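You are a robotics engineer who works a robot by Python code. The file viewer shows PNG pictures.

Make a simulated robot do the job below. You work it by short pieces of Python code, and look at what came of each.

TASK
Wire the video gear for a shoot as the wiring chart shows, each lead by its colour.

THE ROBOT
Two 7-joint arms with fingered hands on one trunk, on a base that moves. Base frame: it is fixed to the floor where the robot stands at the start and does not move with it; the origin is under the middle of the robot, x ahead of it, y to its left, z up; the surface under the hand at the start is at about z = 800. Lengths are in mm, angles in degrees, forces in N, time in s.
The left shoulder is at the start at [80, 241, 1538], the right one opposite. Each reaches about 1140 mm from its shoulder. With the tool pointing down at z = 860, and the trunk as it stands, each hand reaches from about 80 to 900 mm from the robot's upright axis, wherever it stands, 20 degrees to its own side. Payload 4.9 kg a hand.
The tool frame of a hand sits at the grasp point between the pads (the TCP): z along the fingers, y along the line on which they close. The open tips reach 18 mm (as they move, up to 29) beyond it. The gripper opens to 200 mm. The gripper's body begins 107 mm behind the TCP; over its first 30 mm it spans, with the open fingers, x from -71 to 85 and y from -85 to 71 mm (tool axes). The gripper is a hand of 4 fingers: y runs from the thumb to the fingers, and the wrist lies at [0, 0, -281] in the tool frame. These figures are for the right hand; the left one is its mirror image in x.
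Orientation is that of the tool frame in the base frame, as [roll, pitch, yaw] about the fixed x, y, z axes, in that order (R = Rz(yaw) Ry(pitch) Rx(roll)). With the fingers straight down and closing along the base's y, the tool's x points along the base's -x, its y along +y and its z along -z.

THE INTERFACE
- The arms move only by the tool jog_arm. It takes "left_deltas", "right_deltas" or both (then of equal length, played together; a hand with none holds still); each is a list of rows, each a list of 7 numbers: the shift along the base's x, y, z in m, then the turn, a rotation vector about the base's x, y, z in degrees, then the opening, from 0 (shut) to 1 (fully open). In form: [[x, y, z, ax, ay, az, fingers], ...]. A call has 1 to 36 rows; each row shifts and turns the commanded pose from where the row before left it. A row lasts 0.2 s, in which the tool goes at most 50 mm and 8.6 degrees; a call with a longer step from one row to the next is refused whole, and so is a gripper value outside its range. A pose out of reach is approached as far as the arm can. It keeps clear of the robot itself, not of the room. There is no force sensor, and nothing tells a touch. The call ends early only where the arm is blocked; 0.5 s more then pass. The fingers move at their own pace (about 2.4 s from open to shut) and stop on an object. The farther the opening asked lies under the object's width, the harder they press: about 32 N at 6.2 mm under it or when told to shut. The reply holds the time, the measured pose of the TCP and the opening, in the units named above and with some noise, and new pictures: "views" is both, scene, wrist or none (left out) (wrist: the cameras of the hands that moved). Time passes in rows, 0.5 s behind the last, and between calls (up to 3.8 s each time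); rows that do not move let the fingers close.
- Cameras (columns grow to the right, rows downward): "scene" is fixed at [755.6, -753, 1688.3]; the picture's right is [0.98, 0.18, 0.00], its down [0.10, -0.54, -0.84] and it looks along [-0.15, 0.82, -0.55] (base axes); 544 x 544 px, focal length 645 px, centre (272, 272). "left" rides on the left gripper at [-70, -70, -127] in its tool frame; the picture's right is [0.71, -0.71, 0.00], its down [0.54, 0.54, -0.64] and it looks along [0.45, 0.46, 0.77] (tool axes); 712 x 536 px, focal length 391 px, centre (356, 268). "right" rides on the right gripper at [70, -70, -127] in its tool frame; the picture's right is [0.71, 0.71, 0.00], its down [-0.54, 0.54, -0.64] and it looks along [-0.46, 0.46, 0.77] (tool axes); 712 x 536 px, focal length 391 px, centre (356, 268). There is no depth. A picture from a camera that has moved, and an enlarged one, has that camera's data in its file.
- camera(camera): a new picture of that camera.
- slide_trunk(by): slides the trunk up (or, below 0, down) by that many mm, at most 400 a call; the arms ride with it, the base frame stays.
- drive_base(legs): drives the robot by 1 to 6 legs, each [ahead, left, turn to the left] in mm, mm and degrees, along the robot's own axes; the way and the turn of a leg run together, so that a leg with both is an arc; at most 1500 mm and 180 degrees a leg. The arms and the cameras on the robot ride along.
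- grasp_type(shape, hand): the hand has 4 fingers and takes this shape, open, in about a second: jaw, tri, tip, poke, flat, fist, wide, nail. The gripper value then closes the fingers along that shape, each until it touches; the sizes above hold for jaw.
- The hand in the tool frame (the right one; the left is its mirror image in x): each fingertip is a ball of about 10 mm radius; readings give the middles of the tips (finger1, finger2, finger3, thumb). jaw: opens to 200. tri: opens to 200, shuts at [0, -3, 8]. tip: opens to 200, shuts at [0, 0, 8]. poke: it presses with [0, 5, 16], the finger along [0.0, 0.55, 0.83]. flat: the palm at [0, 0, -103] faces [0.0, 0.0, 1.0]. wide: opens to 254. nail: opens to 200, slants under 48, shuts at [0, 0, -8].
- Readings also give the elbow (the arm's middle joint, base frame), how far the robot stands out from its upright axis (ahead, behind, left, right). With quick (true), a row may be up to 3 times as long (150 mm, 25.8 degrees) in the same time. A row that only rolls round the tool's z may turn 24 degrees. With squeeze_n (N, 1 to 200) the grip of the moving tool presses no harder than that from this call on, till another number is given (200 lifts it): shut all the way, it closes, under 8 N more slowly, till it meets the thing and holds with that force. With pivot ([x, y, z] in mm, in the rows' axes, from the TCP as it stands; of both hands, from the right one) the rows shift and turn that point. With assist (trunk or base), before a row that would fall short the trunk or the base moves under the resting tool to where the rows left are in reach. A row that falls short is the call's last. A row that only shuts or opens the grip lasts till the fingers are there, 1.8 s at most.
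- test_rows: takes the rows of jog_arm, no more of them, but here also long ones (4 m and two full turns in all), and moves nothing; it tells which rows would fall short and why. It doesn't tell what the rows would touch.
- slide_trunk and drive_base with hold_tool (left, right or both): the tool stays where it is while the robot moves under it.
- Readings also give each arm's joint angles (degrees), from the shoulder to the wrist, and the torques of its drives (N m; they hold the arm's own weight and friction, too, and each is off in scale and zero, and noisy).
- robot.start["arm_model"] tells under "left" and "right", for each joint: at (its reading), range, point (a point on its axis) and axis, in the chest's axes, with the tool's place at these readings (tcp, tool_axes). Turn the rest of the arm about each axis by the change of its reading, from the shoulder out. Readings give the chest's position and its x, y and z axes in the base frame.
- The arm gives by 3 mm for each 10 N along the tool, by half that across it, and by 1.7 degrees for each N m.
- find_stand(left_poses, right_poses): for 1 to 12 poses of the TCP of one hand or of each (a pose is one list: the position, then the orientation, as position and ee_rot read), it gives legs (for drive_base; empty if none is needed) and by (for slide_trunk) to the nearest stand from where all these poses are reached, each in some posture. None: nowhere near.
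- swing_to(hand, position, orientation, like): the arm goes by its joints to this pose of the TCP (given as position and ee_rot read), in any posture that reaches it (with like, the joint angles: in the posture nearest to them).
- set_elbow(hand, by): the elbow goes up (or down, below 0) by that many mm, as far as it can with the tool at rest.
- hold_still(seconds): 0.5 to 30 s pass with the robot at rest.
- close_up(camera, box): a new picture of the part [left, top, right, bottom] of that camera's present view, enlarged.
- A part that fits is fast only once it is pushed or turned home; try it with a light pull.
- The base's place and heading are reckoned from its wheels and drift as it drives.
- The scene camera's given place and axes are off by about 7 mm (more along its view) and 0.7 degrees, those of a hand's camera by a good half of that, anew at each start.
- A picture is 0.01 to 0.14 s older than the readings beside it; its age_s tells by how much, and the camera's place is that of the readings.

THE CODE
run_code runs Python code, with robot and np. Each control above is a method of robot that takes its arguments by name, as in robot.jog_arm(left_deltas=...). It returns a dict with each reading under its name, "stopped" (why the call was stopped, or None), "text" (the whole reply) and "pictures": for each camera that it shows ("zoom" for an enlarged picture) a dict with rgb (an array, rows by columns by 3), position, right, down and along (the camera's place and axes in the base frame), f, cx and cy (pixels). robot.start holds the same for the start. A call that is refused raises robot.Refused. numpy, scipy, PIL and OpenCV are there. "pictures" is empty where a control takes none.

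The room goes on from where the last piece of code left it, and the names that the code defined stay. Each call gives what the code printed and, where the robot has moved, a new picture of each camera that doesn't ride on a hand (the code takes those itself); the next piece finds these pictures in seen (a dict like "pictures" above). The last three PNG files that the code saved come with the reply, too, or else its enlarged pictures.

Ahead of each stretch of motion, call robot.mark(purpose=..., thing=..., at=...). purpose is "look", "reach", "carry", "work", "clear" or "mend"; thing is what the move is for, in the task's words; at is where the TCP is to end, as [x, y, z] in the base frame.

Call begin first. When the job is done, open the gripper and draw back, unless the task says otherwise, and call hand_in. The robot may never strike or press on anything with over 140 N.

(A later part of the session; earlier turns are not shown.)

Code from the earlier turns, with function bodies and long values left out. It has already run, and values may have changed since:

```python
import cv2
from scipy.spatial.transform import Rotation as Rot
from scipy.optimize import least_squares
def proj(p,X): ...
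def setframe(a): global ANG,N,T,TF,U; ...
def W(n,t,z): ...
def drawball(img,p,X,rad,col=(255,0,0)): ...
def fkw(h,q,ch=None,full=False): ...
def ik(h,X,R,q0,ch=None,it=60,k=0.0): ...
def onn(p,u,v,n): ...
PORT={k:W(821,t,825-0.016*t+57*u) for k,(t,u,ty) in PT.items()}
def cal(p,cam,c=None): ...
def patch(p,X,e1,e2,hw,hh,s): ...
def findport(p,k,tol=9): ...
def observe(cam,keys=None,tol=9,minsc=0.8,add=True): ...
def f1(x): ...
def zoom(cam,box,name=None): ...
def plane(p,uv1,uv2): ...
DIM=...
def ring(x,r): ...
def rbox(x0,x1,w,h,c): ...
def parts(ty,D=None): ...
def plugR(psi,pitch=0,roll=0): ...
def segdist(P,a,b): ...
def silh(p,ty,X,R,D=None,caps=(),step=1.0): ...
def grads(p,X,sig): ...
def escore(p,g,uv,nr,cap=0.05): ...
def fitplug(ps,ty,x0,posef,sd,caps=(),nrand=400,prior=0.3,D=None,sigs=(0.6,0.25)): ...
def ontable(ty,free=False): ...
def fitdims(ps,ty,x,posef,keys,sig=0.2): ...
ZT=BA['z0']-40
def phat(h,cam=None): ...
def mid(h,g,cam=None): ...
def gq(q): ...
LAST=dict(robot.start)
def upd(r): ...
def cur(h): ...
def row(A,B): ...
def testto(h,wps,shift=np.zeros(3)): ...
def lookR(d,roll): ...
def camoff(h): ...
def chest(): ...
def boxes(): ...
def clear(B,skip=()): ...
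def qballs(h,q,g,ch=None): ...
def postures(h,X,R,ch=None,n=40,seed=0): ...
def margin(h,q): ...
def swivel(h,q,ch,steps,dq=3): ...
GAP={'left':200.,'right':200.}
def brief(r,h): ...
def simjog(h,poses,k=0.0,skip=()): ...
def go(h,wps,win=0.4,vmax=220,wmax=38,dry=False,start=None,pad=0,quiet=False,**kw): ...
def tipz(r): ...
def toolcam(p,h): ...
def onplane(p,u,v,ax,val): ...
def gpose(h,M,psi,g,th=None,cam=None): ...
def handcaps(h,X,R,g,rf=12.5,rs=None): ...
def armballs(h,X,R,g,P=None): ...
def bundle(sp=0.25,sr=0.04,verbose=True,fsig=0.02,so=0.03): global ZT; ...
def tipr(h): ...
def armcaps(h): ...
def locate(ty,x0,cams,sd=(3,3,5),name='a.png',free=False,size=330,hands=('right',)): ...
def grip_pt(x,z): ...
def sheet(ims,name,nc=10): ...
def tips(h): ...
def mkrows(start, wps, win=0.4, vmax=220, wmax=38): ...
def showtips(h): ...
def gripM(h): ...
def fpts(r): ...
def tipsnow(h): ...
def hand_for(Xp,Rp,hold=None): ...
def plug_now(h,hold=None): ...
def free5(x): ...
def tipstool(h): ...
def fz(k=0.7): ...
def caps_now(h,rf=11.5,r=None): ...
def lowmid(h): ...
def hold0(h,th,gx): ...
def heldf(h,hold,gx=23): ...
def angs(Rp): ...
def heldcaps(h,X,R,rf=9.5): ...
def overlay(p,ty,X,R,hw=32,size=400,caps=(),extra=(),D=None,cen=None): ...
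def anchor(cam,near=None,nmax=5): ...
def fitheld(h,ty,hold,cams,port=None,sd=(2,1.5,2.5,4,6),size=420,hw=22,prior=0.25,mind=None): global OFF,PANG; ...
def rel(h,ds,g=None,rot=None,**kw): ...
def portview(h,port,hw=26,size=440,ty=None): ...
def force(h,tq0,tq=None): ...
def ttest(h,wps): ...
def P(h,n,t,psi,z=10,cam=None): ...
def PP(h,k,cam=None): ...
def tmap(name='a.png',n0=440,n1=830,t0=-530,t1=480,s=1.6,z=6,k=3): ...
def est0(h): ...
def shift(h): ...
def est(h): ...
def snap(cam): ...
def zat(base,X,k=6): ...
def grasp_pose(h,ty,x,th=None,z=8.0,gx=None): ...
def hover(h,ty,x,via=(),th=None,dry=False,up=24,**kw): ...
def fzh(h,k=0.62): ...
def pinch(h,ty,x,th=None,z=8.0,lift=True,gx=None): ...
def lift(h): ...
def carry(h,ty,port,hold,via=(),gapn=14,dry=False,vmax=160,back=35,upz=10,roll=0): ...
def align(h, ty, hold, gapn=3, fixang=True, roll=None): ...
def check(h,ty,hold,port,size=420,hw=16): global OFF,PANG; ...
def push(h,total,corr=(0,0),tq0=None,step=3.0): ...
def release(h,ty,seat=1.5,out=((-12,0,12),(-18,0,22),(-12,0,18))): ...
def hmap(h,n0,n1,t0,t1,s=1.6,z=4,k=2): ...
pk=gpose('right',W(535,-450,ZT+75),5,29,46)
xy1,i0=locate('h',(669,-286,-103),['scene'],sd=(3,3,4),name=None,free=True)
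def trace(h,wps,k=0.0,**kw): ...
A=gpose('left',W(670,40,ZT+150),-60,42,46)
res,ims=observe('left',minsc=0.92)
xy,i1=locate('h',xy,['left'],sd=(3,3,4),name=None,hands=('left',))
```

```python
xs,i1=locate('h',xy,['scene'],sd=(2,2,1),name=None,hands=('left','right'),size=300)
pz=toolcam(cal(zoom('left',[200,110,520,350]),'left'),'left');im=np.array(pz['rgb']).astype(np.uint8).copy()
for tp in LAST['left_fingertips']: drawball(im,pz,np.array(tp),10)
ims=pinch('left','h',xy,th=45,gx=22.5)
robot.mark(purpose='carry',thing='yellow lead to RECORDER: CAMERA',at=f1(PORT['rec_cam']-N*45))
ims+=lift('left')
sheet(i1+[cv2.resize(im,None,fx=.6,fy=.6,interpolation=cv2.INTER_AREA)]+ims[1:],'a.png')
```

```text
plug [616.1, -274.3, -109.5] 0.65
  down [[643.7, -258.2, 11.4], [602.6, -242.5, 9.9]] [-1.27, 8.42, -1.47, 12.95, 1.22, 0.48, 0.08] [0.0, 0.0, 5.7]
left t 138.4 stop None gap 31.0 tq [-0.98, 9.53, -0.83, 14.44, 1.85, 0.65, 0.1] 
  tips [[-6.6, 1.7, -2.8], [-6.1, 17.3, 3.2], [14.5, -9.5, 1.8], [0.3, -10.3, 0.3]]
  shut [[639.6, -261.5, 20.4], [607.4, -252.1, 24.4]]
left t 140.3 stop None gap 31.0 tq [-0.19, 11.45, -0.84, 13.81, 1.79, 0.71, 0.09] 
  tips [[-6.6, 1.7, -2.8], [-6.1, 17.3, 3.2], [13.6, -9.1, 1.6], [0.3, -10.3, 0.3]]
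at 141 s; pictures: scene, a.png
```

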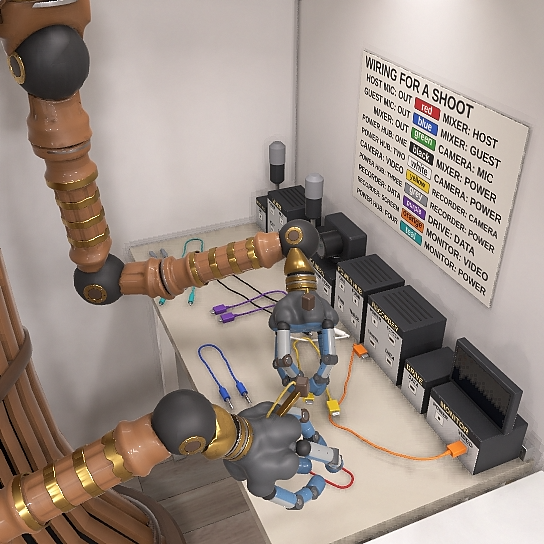

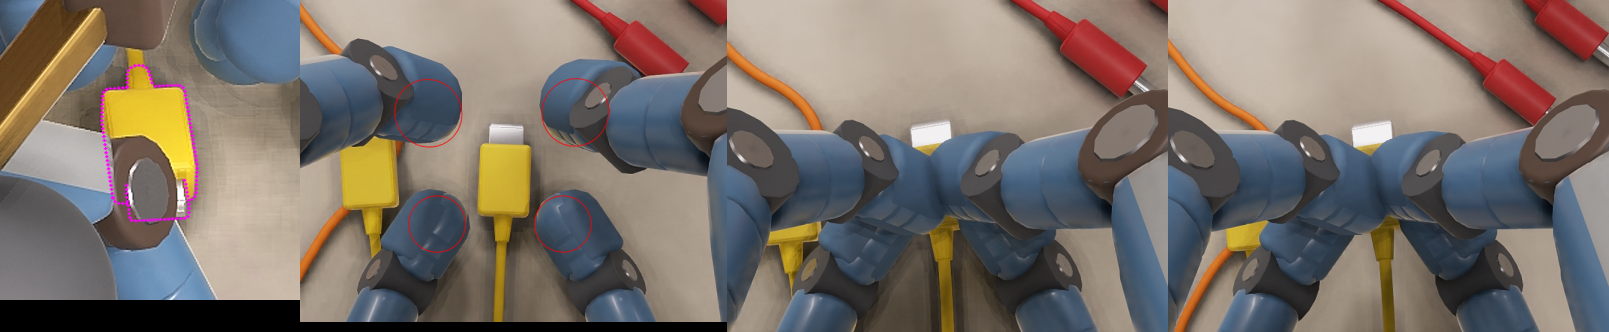

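```python
def guess(h,ty,th,gx=24):
    H=hold0(h,th,gx);s=1 if h=='right' else -1
    if ty in 'hu': return (H[0]+H[1]@np.array([0,-s*3.7,-5.5]),H[1]@Rot.from_euler('ZYX',[-7*s,9,14*s],degrees=True).as_matrix())
    return (H[0]+H[1]@np.array([0.5,0,-3.0]),H[1])
HOLD,i0=fitheld('left','h',guess('left','h',45,23.5),['left'],sd=(2,2,1.2,3,3,3))
carry('left','h','rec_cam',HOLD,dry=True)
r=carry('left','h','rec_cam',HOLD);showtips('left')
res,ims=observe('left',minsc=0.92);print({k:f1(v[1:]) for k,v in res.items()});v=bundle(sp=0.6,sr=0.05)
H1,i1=fitheld('left','h',HOLD,['left','scene'],'rec_cam',sd=(2,2,2.5,3,5,5))
sheet(i0+i1,'a.png')
```

```text
held [0.0, -2.3, -0.9, -0.4, -2.3, -0.4] 0.55 angles [-103.7, -11.0, -14.4] tip [613.6, -288.9, 844.4]
19 rows (array([ 12., -12., -23., 113., -48., -65., 170.]), 0, (21, 'finger', 'table'), array([241.,  94., 963.])) ['every row is in reach']
left t 150.8 stop None gap 25.1 q [  0. -11. -14. 113. -48. -68. 172.] elb [255. 106. 960.] tq [-1.07, 10.55, -1.97, 15.75, -1.11, 1.41, 0.19]
  err [1.5, 0.7, 1.1] [ 0.5 -0.   0. ]
  tips [[-5.0, 1.9, -2.3], [-6.9, 16.6, 4.2], [13.8, -8.4, 3.3], [0.2, -10.0, 2.0]] 
  in table frame [[768.9, -171.4, 56.2], [770.5, -157.1, 48.7], [768.1, -188.9, 42.6], [773.8, -184.0, 54.1]]
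{'rec_data': [0.3, 1.1], 'rec_cam': [0.0, 1.3], 'rec_screen': [0.3, 0.7], 'rec_power': [0.1, 0.8], 'hub2': [-0.9, 1.5], 'hub4': [-0.1, 0.9]}
rms 0.02 max 0.06 {'ang': 33.37, 'n0': 814.56, 'z0': 839.67, 'dz': 54.99} sd [0.04 0.4  0.53 0.02] 0.5425744422067178 drive [-2.01  0.13 -0.07]
scene [-2.26 -1.11 -5.32  0.22  0.14  0.28 -0.01] sd [0.84 0.6  0.78 0.02 0.03 0.03]
left [ 2.17  1.95 -4.77  0.1   0.05 -0.17  0.  ] sd [0.45 0.5  0.62 0.05 0.04 0.04]
right [-5.59  3.17 -4.79  0.15 -0.04  0.55  0.  ] sd [0.37 0.37 0.55 0.03 0.03 0.03]
view noise [0.29 0.36 0.45 0.04 0.03 0.04]
  left anchored [-0.5, -0.0, -0.4] 4
  rays miss by [0.0, 0.0]
held [2.6, 1.4, -5.1, 1.4, -1.6, 1.9] 0.42 angles [1.4, -1.5, 2.4] tip-port [-10.4, 3.0, -5.2]
at 151 s; pictures: scene, a.png
```

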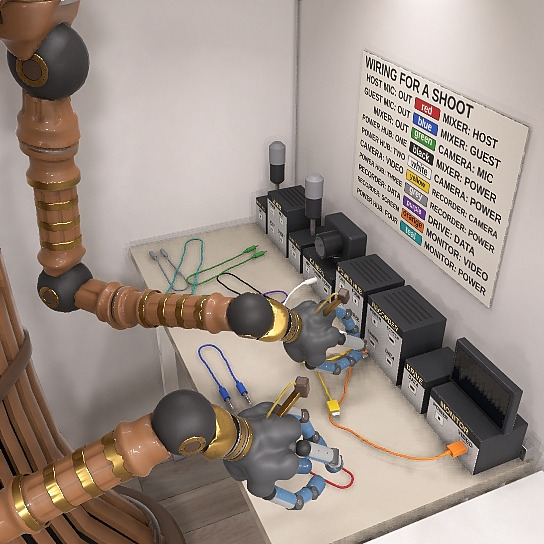

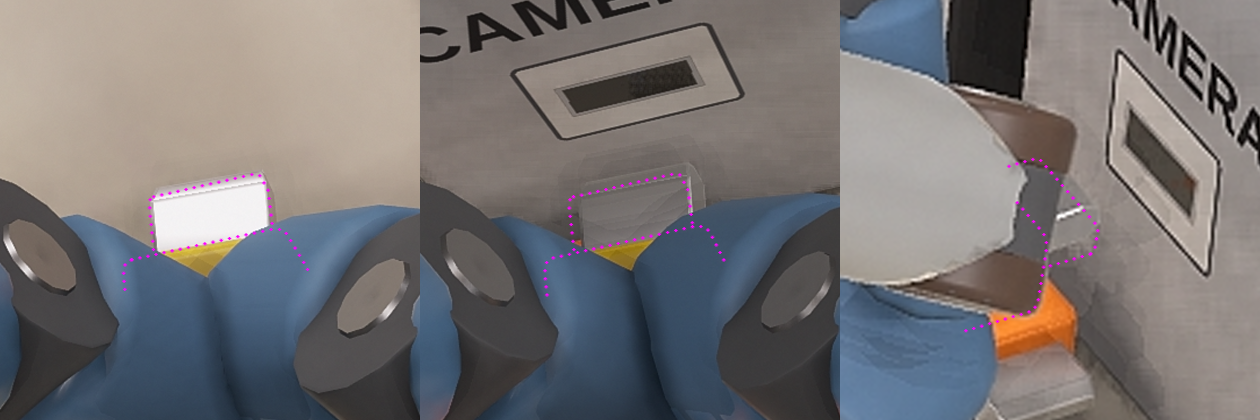

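```python
def crop(p,X,hw,size=600,grid=True):
    c=proj(p,X);pxmm=p['f']/((X-p['position'])@p['along']);k=size/(2*hw*pxmm);off=size/2-k*c
    im=cv2.warpAffine(np.ascontiguousarray(p['rgb']).astype(np.uint8),np.c_[k*np.eye(2),off+k*0.5-0.5],(size,size),flags=cv2.INTER_CUBIC)
    q=dict(p);q.update(rgb=im,f=p['f']*k,cx=p['cx']*k+off[0],cy=p['cy']*k+off[1]);return q
def gridded(q,step=50,gain=1.0):
    im=np.clip(q['rgb']*gain,0,255).astype(np.uint8).copy()
    for x in range(0,im.shape[1],step):
        cv2.putText(im,str(x),(x+2,10),0,0.35,(255,0,0),1);cv2.putText(im,str(x),(0,x+10),0,0.35,(255,0,0),1)
        for y in range(0,im.shape[0],step): cv2.circle(im,(x,y),1,(255,0,0),-1)
    return im
def tipviews(h,ty,hold,port,hw=14):
    s,ks=anchor(h,port);X,R=est(h);X=X+s;Xp=X+R@hold[0];Rp=R@hold[1];C=Xp+Rp[:,0]*DIM[ty]['pl']*0.6;out=[]
    for c in (h,'scene'):
        b=snap(c);p=zat(b,C,6 if ty!='j' or c=='scene' else 4)
        if c==h: p['position']=p['position']+s
        out.append(crop(p,C,hw))
    return out,X,R
qs,Xh,Rh=tipviews('left','h',HOLD,'rec_cam')
sheet([gridded(q,gain=1.35) for q in qs],'a.png')
```

```text
at 151 s; pictures: a.png
```

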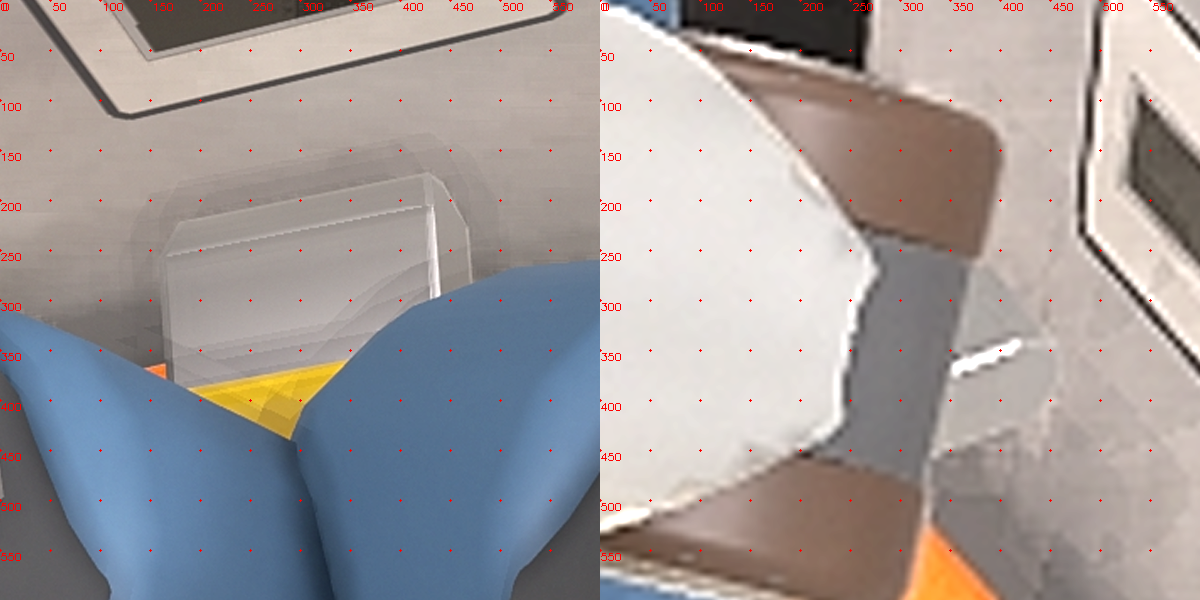

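```python
def parts(ty,D=None):
    D=D or DIM[ty];L=D['L']
    rel_=np.vstack([ring(-L,3.7),ring(-L-10,2.6)])
    if ty in 'hu':
        w,h_,pl=D['pw']/2,D['ph']/2,D['pl']
        tg=np.array([[x,sy*(w-c),sz*(h_-c)] for x,c in ((-0.5,0),(pl-1.6,0),(pl,0.55)) for sy in (-1,1) for sz in (-1,1)])
        return [rbox(-L,0,D['W'],D['H'],1.2),tg,rel_]
    r=D['W']/2;pr=D['pw']/2
    return [np.vstack([ring(-L,r-0.7),ring(-L+0.7,r),ring(-0.4,r),ring(0,r-0.4)]),np.vstack([ring(0,pr)]+[ring(D['pl']-pr*0.8*(1-np.sin(a)),pr*(0.2+0.8*np.cos(a))) for a in np.linspace(0,np.pi/2,5)]),rel_]
def ptfit(h,ty,hold,X,R,obs,port,sd=(3,3,4,5,6,6)):
    X0=X+R@hold[0];R0=R@hold[1];C=X0-R0[:,0]*23;sd=np.array(sd,float)
    def f(x):
        Rr=R0@Rot.from_euler('ZYX',[x[3],-x[4],x[5]],degrees=True).as_matrix();return C+R0@x[:3]+Rr[:,0]*23,Rr
    def res(x):
        Xp,Rp=f(x);return np.r_[np.concatenate([(proj(q,Xp+Rp@np.array(m))-np.array(uv))/s for q,m,uv,s in obs]),x/sd]
    s=least_squares(res,np.zeros(6));Xp,Rp=f(s.x);global OFF,PANG
    OFF=(Xp+Rp[:,0]*DIM[ty]['pl']-PORT[port])@TF;PANG=angs(Rp)
    print('x',f1(s.x),'res',f1(s.fun[:-6]),'sd',f1(np.sqrt(np.diag(np.linalg.inv(s.jac.T@s.jac)))),'\ntip-port',f1(OFF),PANG)
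    return (R.T@(Xp-X),R.T@Rp)
a_,b_=qs
H1=ptfit('left','h',HOLD,Xh,Rh,[(a_,(7.4,-6.9,2.15),(430,205),2.5),(a_,(7.4,6.9,2.15),(166,257),2.5),(a_,(9,-6.45,1.7),(428,172),3),(a_,(9,6.45,1.7),(177,222),3),(a_,(7.4,-7,-2.25),(468,232),3),
   (b_,(7.4,-6.9,2.15),(420,343),4),(b_,(7.4,-7,-2.25),(423,428),8)],'rec_cam')
sheet(check('left','h',H1,'rec_cam',size=560,hw=12),'a.png')
```

```text
x [1.4, 2.2, -3.7, -5.7, 5.3, -9.0] res [0.6, -0.6, -0.7, -0.6, -0.9, 1.1, -0.2, 0.9, 1.1, 0.5, 0.8, -0.3, 1.0, -0.7] sd [0.2, 0.4, 1.1, 0.6, 2.0, 1.1] 
tip-port [-11.9, -0.2, -0.0] [-5.8, 5.3, -8.5]
check [-0.5, -0.0, -0.4] 4 tip-port [-11.9, -0.2, -0.0] [-5.8, 5.3, -8.5]
at 151 s; pictures: a.png
```

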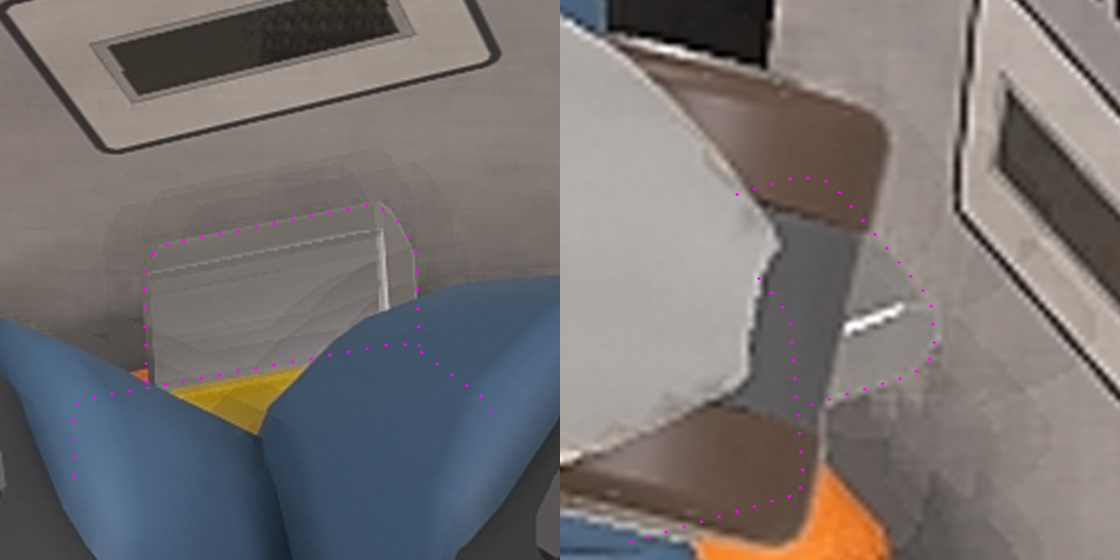

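```python
robot.mark(purpose='work',thing='yellow lead into RECORDER: CAMERA',at=f1(est('left')[0]+N*24))
r=align('left','h',H1,gapn=4);brief(r,'left');showtips('left');TQ0=r['left_joint torques']
sheet(check('left','h',H1,'rec_cam',size=520,hw=13),'a.png')
```

```text
left t 152.3 stop None gap 21.3 q [ -0.  -3. -17. 108. -50. -83. 169.] elb [305.  69. 958.] tq [-0.78, 15.52, -2.03, 14.92, -1.24, 1.11, 0.17]
  tips [[0.8, 3.4, -4.8], [-10.2, 13.7, 4.8], [14.6, -4.8, 4.4], [-0.3, -11.8, 3.2]] 
  in table frame [[772.6, -179.6, 55.6], [780.7, -163.7, 56.4], [776.5, -190.2, 41.0], [785.8, -190.5, 54.6]]
check [-0.7, -0.3, 0.1] 3 tip-port [-4.5, -1.1, 0.4] [-0.2, -0.0, -0.2]
at 152 s; pictures: scene, a.png
```

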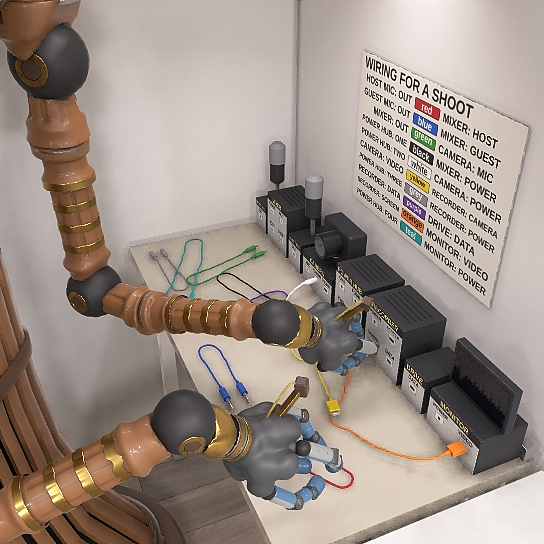

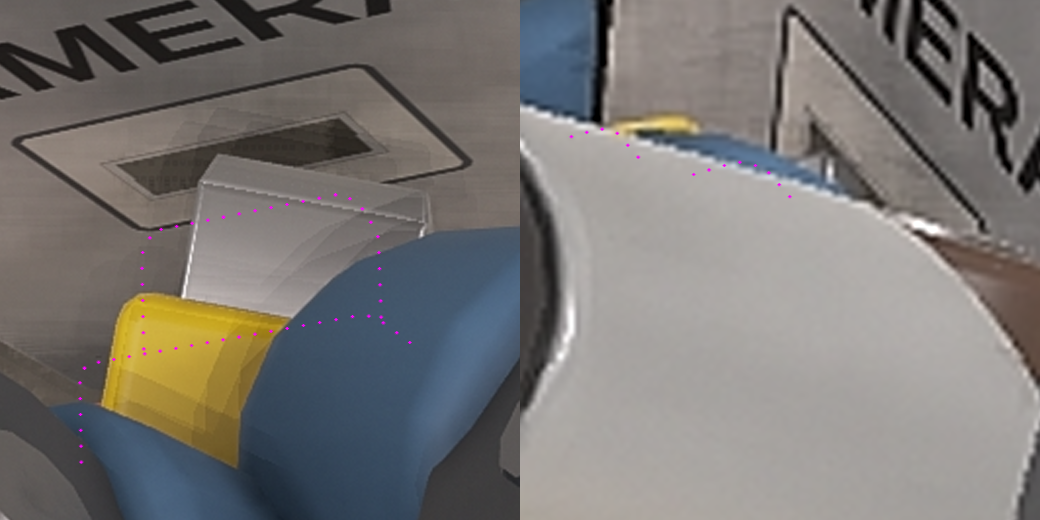

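```python
print(tipstool('left'))
s,ks=anchor('left','rec_cam');Xh,Rh=est('left');Xh=Xh+s
b=snap('left');C=PORT['rec_cam']-N*10+U*2;p=zat(b,C,4);p['position']=p['position']+s
qa=crop(p,C,19,800)
sheet([gridded(qa,gain=1.35),zat(snap('scene'),C)['rgb']],'a.png')
```

```text
[[  1.    3.4  -4.6]
 [-10.1  14.7   4.4]
 [ 13.9  -4.4   2.8]
 [  0.2 -11.    2.7]]
at 152 s; pictures: scene, a.png
```

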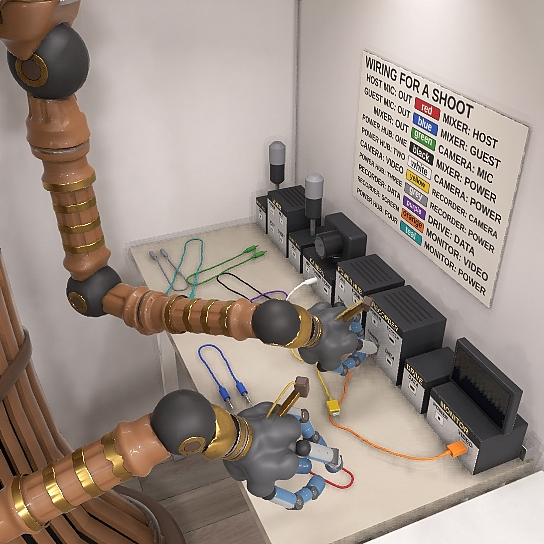

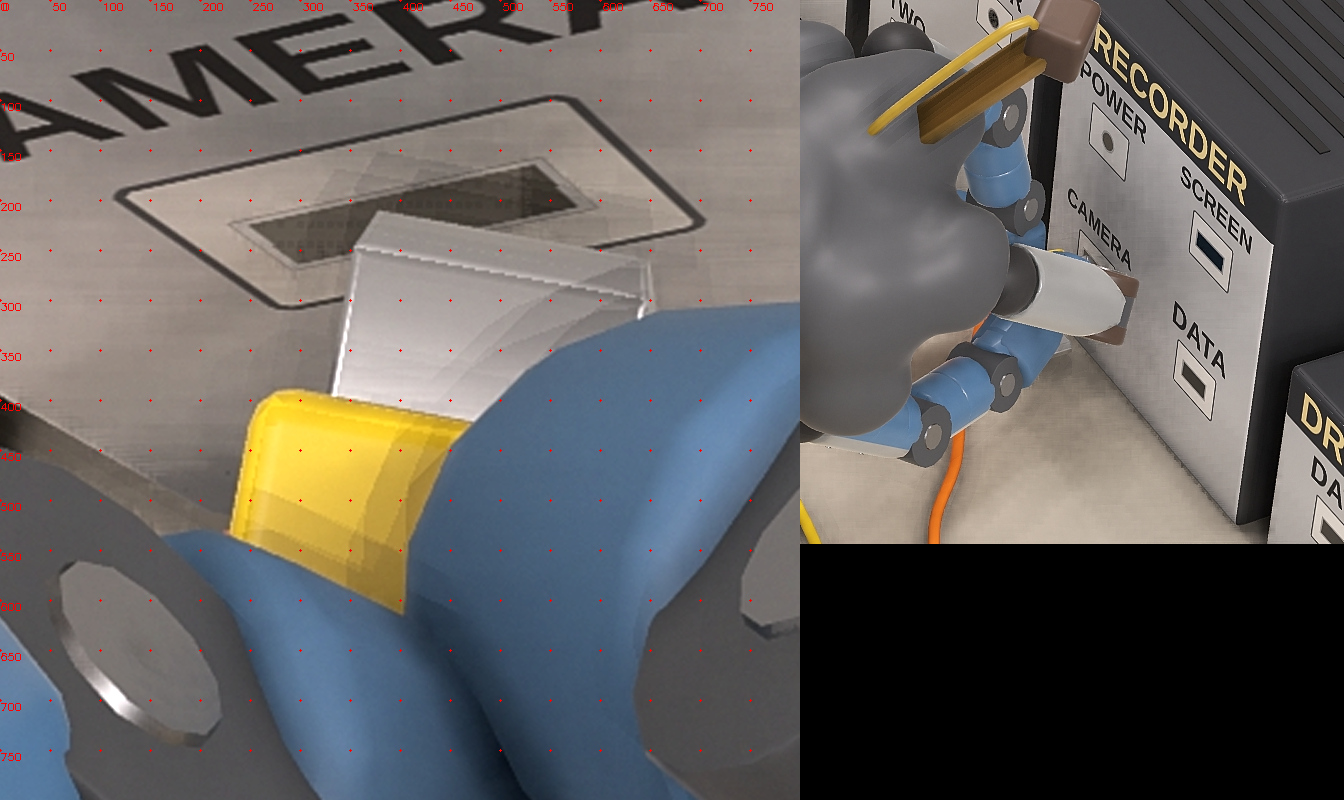

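```python
o,Rr=H1;Hg=(o,Rr@Rot.from_euler('ZYX',[-12,0,23],degrees=True).as_matrix())
H2=ptfit('left','h',Hg,Xh,Rh,[(qa,(7.4,-6.9,2.15),(643,299),2.5),(qa,(7.4,6.9,2.15),(355,247),2.5),(qa,(9,-6.45,1.7),(642,260),3),(qa,(9,6.45,1.7),(379,211),3),(qa,(-1.2,8.8,6),(268,412),6),(qa,(7.4,-7,-2.25),(651,300),6)],'rec_cam',sd=(4,4,4,10,6,8))
im=overlay(qa,'h',Xh+Rh@H2[0],Rh@H2[1],hw=19,size=500,cen=C)
robot.mark(purpose='mend',thing='yellow lead into RECORDER: CAMERA',at=f1(est('left')[0]-N*8))
def align(h,ty,hold,gapn=3,fixang=True,roll=None,dry=False):
    X,R=est(h);Xp=X+R@hold[0];Rp=R@hold[1];tip=Xp+Rp[:,0]*DIM[ty]['pl']
    Rn=plugR(0,0,(0 if ty in 'hu' else PANG[2]) if roll is None else roll) if fixang else Rp
    D=Rn@Rp.T;tip2=tip+TF@(np.array([-gapn,0,0])-OFF)
    X2=tip2+D@(X-tip);R2=D@R;d=(tip2-tip)@N
    wp=[(X2-N*d*0.4,R2,GAP[h],30),(X2,R2,GAP[h],25)] if d>0 else [(X+N*d,R,GAP[h],30),(X2,R2,GAP[h],25)]
    return go(h,wp,win=0.2,start=(X,R,GAP[h]),quiet=True,dry=dry,wmax=28)
align('left','h',H2,gapn=11,dry=True)
sheet([im],'a.png')
```

```text
x [2.8, -0.7, -3.7, -2.2, 10.4, -4.0] res [0.3, -0.9, 0.7, -0.9, -0.0, 0.7, -1.7, 0.9, 0.1, -0.0, 0.6, 1.4] sd [0.5, 0.3, 1.9, 0.5, 2.3, 2.5] 
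tip-port [-3.1, -5.9, 1.6] [-18.2, 8.7, 19.1]
8 rows (array([ 95., -15., -96., 110., -43., -87., 168.]), 0, (13, 'finger', 'rec/hub'), array([277., -36., 977.])) ['every row is in reach']
at 152 s; pictures: scene, a.png
```

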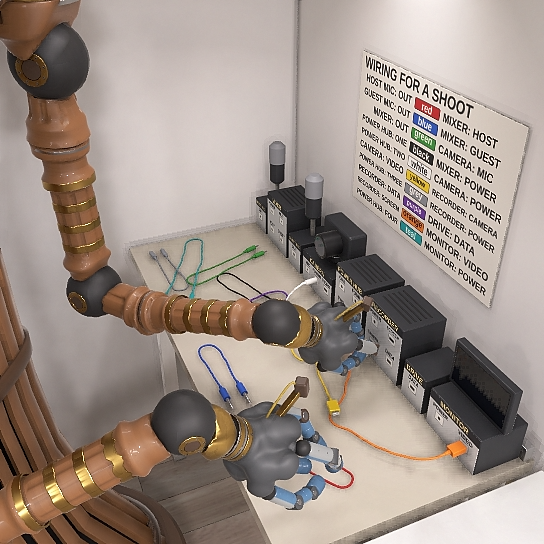

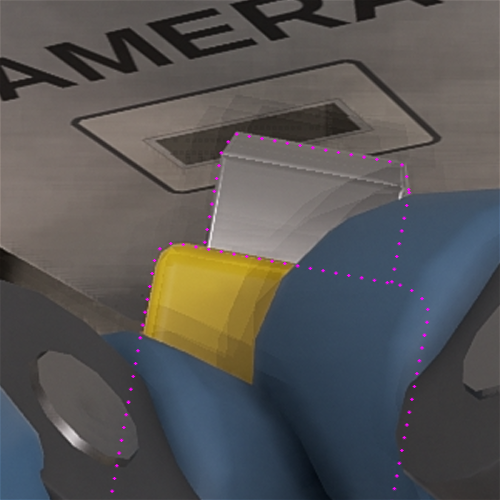

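```python
r=align('left','h',H2,gapn=11);brief(r,'left');showtips('left');TQ0=r['left_joint torques']
i1=check('left','h',H2,'rec_cam',size=400,hw=13)
qs,Xh,Rh=tipviews('left','h',H2,'rec_cam')
sheet([gridded(q,gain=1.25) for q in qs],'a.png');sheet(i1,'b.png')
```

```text
left t 159.3 stop None gap 21.2 q [ 97. -42. -76. 111. -57. -64. 149.] elb [ 206. -192. 1072.] tq [-1.42, -17.26, -12.41, 11.91, -0.36, 1.37, 0.17]
  tips [[0.8, 3.4, -4.8], [-10.0, 13.9, 3.7], [13.7, -4.8, 4.6], [-0.3, -11.8, 3.2]] 
  in table frame [[769.0, -178.2, 62.5], [771.0, -161.7, 57.8], [774.1, -191.0, 50.9], [784.6, -185.3, 61.3]]
check [0.0, 0.0, 0.0] 0 tip-port [-10.6, 1.0, -0.2] [-0.1, -0.0, 0.1]
at 159 s; pictures: scene, a.png, b.png
```

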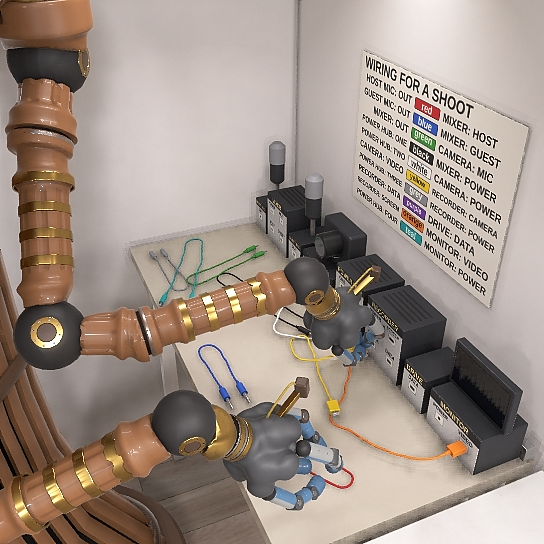

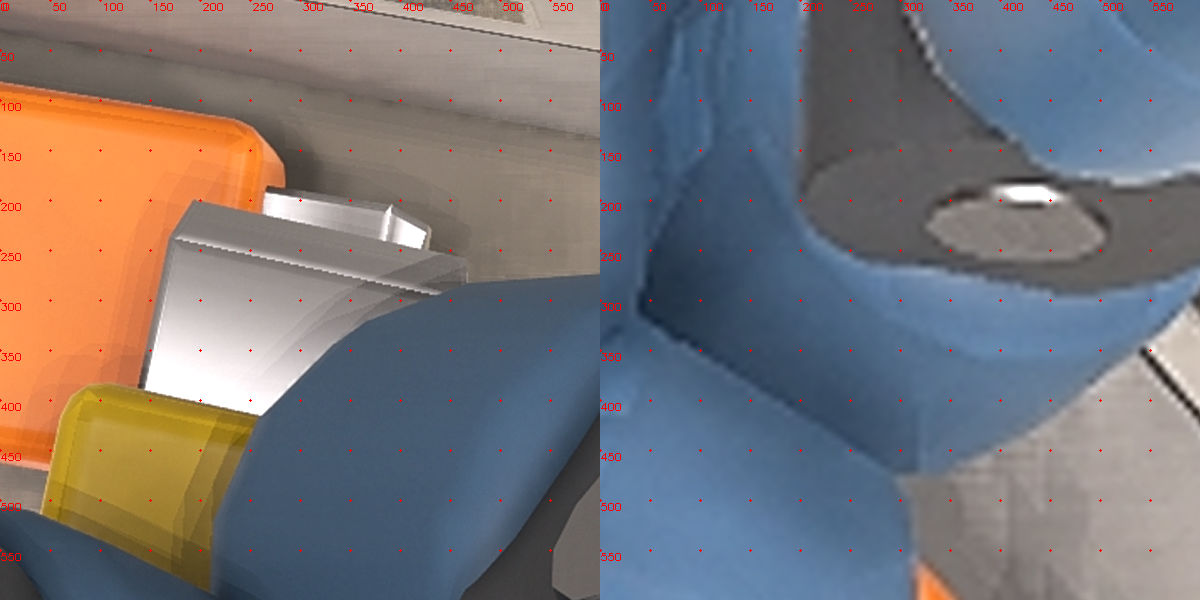

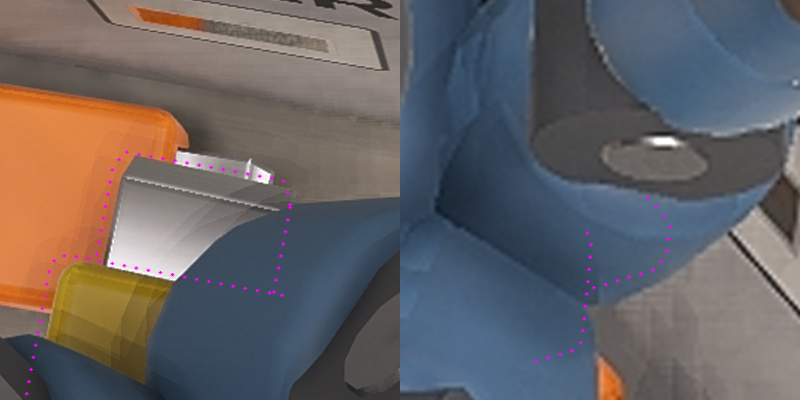

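```python
sheet([tmap(None,500,830,-380,150,2.2)],'a.png')
```

```text
at 159 s; pictures: a.png
```

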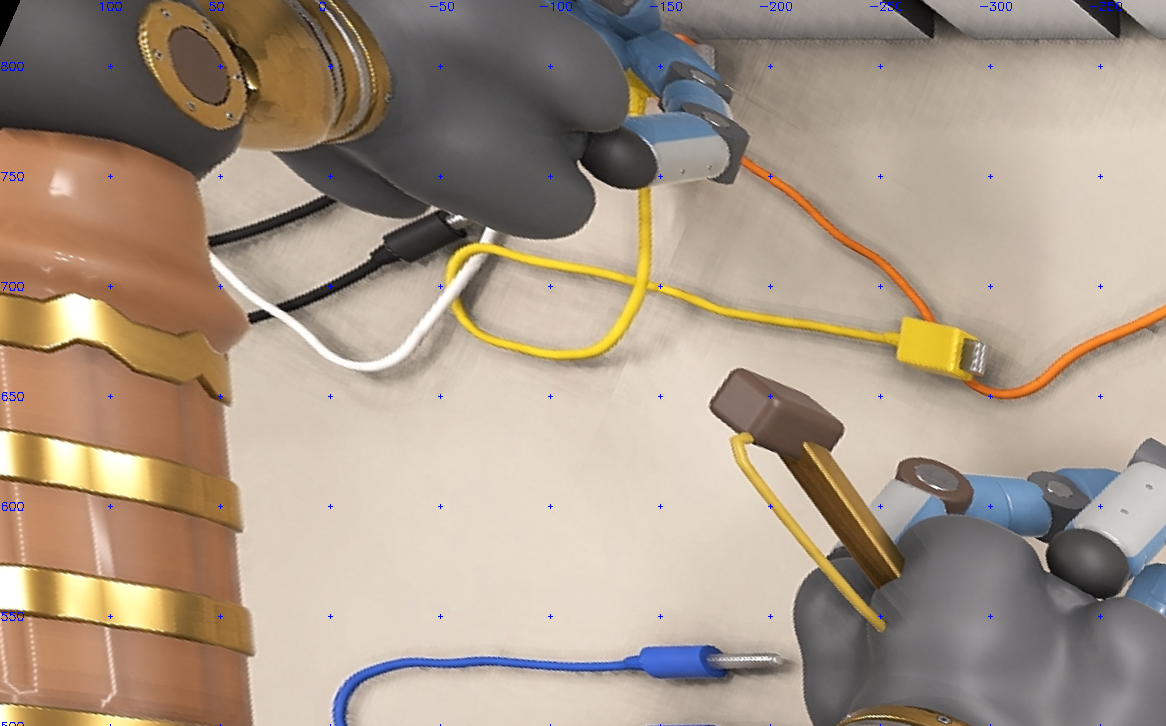

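```python
import inspect
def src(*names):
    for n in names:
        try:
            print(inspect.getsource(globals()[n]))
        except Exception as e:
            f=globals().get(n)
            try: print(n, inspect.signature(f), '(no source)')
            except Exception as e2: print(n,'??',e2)
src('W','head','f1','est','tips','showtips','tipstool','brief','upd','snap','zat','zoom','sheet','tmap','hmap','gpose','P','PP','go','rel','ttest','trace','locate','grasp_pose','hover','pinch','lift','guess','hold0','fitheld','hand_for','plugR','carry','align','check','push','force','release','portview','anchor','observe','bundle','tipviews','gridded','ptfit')
```

```text
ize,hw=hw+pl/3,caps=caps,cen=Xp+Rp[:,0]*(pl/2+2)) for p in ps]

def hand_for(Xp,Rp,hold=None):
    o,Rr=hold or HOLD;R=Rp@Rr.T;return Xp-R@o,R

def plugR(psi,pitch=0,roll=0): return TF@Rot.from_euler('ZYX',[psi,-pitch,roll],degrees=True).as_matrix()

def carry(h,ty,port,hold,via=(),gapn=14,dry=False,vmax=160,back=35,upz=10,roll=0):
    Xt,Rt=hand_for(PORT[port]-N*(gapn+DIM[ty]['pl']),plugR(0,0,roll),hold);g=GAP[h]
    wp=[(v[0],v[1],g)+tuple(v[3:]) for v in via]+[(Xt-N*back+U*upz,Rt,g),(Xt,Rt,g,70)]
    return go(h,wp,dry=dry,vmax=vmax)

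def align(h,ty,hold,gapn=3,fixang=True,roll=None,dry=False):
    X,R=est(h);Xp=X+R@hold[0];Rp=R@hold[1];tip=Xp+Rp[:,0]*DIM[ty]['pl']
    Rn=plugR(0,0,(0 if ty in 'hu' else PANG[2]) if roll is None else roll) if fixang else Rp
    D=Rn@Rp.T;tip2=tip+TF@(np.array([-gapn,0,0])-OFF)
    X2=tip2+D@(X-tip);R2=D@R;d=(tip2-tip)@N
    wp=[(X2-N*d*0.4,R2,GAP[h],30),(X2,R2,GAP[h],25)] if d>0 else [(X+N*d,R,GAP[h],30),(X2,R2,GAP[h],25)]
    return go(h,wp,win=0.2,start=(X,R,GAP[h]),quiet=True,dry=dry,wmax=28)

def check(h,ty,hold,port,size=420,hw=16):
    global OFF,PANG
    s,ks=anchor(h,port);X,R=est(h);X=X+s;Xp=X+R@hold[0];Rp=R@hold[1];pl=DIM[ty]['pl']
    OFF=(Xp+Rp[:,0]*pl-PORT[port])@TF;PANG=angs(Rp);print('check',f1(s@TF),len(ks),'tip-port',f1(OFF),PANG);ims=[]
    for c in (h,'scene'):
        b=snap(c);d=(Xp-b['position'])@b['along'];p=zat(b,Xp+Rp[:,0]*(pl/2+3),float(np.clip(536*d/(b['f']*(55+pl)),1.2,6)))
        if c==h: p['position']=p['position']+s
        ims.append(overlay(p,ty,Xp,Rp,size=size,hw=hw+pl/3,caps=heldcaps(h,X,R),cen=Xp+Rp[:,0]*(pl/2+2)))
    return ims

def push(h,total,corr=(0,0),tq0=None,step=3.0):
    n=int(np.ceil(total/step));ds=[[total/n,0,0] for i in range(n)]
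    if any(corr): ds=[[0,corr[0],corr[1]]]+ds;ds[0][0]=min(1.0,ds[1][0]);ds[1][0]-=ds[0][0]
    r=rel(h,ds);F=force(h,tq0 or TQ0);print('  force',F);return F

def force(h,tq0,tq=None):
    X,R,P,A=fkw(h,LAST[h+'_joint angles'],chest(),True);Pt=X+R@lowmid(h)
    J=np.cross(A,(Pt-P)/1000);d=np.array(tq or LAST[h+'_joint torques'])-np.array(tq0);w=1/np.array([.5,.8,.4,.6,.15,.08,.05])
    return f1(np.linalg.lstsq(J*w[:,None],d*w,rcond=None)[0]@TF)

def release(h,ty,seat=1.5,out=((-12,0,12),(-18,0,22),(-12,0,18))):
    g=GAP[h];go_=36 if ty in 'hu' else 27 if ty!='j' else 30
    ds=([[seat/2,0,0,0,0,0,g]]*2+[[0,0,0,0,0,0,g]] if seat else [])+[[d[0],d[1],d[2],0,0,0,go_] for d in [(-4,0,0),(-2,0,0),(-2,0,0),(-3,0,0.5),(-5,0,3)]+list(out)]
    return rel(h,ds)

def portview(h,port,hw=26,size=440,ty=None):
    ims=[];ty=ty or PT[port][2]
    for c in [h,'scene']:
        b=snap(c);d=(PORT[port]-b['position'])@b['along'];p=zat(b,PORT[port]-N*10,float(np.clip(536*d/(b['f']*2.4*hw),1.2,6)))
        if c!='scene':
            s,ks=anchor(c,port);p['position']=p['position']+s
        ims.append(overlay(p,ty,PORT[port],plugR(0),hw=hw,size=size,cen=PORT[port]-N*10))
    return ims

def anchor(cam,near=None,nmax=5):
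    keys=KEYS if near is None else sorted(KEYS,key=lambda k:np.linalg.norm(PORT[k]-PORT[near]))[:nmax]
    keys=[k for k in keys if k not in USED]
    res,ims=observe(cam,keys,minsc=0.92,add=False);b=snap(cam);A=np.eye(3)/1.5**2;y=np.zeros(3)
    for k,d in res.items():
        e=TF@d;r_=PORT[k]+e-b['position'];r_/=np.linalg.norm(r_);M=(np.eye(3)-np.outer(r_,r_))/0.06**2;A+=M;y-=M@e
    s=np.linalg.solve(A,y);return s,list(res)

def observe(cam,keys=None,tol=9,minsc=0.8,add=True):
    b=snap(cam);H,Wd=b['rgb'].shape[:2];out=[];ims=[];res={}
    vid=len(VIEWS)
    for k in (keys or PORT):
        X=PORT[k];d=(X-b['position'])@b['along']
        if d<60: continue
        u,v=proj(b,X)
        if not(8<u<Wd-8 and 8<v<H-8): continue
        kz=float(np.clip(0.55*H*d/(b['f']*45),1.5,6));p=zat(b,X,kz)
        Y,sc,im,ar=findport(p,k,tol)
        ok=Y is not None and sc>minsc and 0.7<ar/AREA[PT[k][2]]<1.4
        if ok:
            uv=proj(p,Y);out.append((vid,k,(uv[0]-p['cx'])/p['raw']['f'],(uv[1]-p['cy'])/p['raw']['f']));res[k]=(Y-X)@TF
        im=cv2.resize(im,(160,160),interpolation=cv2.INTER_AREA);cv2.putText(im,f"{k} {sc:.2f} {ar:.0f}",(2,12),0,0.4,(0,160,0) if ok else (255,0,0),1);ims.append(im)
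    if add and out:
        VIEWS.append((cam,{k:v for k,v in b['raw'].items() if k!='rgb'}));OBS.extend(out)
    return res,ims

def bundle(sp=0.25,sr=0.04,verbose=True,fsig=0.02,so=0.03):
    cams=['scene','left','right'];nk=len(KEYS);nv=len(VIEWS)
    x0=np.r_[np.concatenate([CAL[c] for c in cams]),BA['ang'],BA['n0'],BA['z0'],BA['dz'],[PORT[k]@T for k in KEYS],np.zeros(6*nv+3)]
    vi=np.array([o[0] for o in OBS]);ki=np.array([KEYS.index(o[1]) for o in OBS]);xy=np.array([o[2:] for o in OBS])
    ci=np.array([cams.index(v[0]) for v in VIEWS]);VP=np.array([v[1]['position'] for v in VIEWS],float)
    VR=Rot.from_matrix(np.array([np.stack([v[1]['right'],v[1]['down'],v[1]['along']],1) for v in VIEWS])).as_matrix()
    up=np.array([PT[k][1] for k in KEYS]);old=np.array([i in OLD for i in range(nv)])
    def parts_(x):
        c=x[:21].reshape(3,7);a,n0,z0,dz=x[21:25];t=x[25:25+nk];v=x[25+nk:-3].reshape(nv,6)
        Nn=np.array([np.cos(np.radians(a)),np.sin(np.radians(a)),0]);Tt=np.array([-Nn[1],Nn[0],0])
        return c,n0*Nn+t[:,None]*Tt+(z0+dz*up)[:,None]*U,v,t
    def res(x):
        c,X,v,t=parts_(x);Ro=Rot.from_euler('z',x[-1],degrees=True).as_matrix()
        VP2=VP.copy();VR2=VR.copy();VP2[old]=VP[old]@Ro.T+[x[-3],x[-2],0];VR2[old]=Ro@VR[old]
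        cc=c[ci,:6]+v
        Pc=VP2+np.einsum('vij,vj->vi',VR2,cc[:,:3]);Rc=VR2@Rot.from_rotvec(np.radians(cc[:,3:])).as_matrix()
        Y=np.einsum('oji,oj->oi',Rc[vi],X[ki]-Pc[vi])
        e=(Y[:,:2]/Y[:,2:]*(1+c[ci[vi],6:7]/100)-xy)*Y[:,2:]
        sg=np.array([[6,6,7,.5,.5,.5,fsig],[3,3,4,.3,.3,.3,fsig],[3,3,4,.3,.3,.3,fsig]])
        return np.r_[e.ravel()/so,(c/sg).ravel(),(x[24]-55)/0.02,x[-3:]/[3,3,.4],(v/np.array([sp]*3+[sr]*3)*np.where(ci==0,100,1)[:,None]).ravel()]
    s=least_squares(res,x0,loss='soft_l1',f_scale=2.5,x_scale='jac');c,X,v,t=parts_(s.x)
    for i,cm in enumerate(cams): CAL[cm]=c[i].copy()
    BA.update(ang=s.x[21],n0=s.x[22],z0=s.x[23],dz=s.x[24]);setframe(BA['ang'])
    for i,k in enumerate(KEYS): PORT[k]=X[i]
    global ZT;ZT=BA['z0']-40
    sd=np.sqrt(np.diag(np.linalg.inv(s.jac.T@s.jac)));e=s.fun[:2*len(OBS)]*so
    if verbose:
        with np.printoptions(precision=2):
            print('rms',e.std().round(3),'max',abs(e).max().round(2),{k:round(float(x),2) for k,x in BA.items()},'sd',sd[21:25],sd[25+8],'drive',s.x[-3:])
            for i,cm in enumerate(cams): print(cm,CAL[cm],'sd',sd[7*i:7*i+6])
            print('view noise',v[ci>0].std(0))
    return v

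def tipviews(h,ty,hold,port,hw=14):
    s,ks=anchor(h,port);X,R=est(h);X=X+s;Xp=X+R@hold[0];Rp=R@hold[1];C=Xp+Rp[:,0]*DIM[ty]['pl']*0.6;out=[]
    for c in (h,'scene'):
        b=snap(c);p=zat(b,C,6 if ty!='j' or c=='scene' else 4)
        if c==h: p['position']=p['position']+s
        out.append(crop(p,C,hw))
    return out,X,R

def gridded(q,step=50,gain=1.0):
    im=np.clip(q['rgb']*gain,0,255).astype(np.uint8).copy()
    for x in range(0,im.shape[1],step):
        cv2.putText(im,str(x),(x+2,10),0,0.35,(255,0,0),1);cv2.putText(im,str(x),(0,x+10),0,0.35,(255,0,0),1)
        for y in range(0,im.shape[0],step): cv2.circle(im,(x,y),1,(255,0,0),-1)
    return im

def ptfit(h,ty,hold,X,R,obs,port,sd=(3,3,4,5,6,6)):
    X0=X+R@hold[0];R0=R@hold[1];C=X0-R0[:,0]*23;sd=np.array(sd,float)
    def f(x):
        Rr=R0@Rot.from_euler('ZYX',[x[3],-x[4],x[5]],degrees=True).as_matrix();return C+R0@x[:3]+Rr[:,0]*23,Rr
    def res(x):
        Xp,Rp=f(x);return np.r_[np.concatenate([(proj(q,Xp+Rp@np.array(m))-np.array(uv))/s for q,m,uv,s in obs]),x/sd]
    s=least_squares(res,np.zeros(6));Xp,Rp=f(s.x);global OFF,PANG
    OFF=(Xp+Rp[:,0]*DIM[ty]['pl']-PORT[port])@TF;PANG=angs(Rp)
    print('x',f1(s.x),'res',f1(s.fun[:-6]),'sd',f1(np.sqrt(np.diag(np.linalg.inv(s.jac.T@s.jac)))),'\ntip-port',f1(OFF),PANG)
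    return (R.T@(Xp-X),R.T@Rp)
at 159 s; pictures: none, as the robot has not moved
```

```python
tmap('m.png',440,860,-530,480,1.7)
from PIL import Image
sheet([snap('scene')['rgb'],snap('left')['rgb']],'v.png')
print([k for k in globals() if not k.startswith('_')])
```

```text
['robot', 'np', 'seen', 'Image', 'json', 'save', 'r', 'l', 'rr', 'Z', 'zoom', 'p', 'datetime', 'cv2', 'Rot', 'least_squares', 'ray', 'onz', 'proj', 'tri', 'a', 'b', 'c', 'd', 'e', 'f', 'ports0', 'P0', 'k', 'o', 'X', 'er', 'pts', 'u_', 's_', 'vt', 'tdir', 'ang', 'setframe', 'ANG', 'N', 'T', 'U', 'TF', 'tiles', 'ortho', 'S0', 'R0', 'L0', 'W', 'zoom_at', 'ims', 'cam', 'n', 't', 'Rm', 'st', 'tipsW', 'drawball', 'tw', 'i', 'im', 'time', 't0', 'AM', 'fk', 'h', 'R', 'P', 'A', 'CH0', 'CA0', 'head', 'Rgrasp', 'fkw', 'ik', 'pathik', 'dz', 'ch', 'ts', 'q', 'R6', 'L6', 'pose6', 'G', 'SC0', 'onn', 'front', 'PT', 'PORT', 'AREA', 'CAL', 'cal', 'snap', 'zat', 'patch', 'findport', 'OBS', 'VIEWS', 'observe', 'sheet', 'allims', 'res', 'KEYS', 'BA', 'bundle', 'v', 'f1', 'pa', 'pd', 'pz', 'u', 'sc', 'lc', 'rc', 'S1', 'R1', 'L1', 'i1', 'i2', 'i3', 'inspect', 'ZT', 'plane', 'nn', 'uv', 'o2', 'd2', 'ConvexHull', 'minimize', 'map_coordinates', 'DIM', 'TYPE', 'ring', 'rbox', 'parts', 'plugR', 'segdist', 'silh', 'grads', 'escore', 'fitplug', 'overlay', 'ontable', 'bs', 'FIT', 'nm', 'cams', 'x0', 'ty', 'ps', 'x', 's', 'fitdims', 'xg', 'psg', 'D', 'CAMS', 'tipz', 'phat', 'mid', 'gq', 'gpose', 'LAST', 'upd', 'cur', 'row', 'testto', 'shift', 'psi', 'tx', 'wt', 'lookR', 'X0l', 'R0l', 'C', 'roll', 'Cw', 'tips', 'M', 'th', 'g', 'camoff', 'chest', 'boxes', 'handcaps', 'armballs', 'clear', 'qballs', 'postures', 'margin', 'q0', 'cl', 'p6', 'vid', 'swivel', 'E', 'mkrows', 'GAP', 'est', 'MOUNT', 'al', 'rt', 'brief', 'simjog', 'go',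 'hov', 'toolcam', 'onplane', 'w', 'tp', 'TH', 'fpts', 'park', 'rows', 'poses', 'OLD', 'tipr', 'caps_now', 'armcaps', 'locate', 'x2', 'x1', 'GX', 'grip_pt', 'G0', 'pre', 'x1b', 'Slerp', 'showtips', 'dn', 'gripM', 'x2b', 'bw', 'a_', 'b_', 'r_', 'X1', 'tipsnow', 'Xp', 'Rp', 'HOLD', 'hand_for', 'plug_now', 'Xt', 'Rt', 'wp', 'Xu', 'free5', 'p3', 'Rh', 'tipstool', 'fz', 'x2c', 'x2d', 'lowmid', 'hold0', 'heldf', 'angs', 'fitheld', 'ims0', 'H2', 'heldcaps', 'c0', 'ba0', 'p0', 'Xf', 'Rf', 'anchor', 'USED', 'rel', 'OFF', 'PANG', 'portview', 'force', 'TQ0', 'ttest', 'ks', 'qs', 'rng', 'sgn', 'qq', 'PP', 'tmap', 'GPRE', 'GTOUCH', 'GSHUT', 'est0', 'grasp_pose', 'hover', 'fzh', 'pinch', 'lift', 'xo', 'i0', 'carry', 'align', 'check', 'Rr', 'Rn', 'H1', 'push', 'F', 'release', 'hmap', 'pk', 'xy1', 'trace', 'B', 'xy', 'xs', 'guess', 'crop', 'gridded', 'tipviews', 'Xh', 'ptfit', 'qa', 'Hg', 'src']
at 159 s; pictures: m.png, v.png
```

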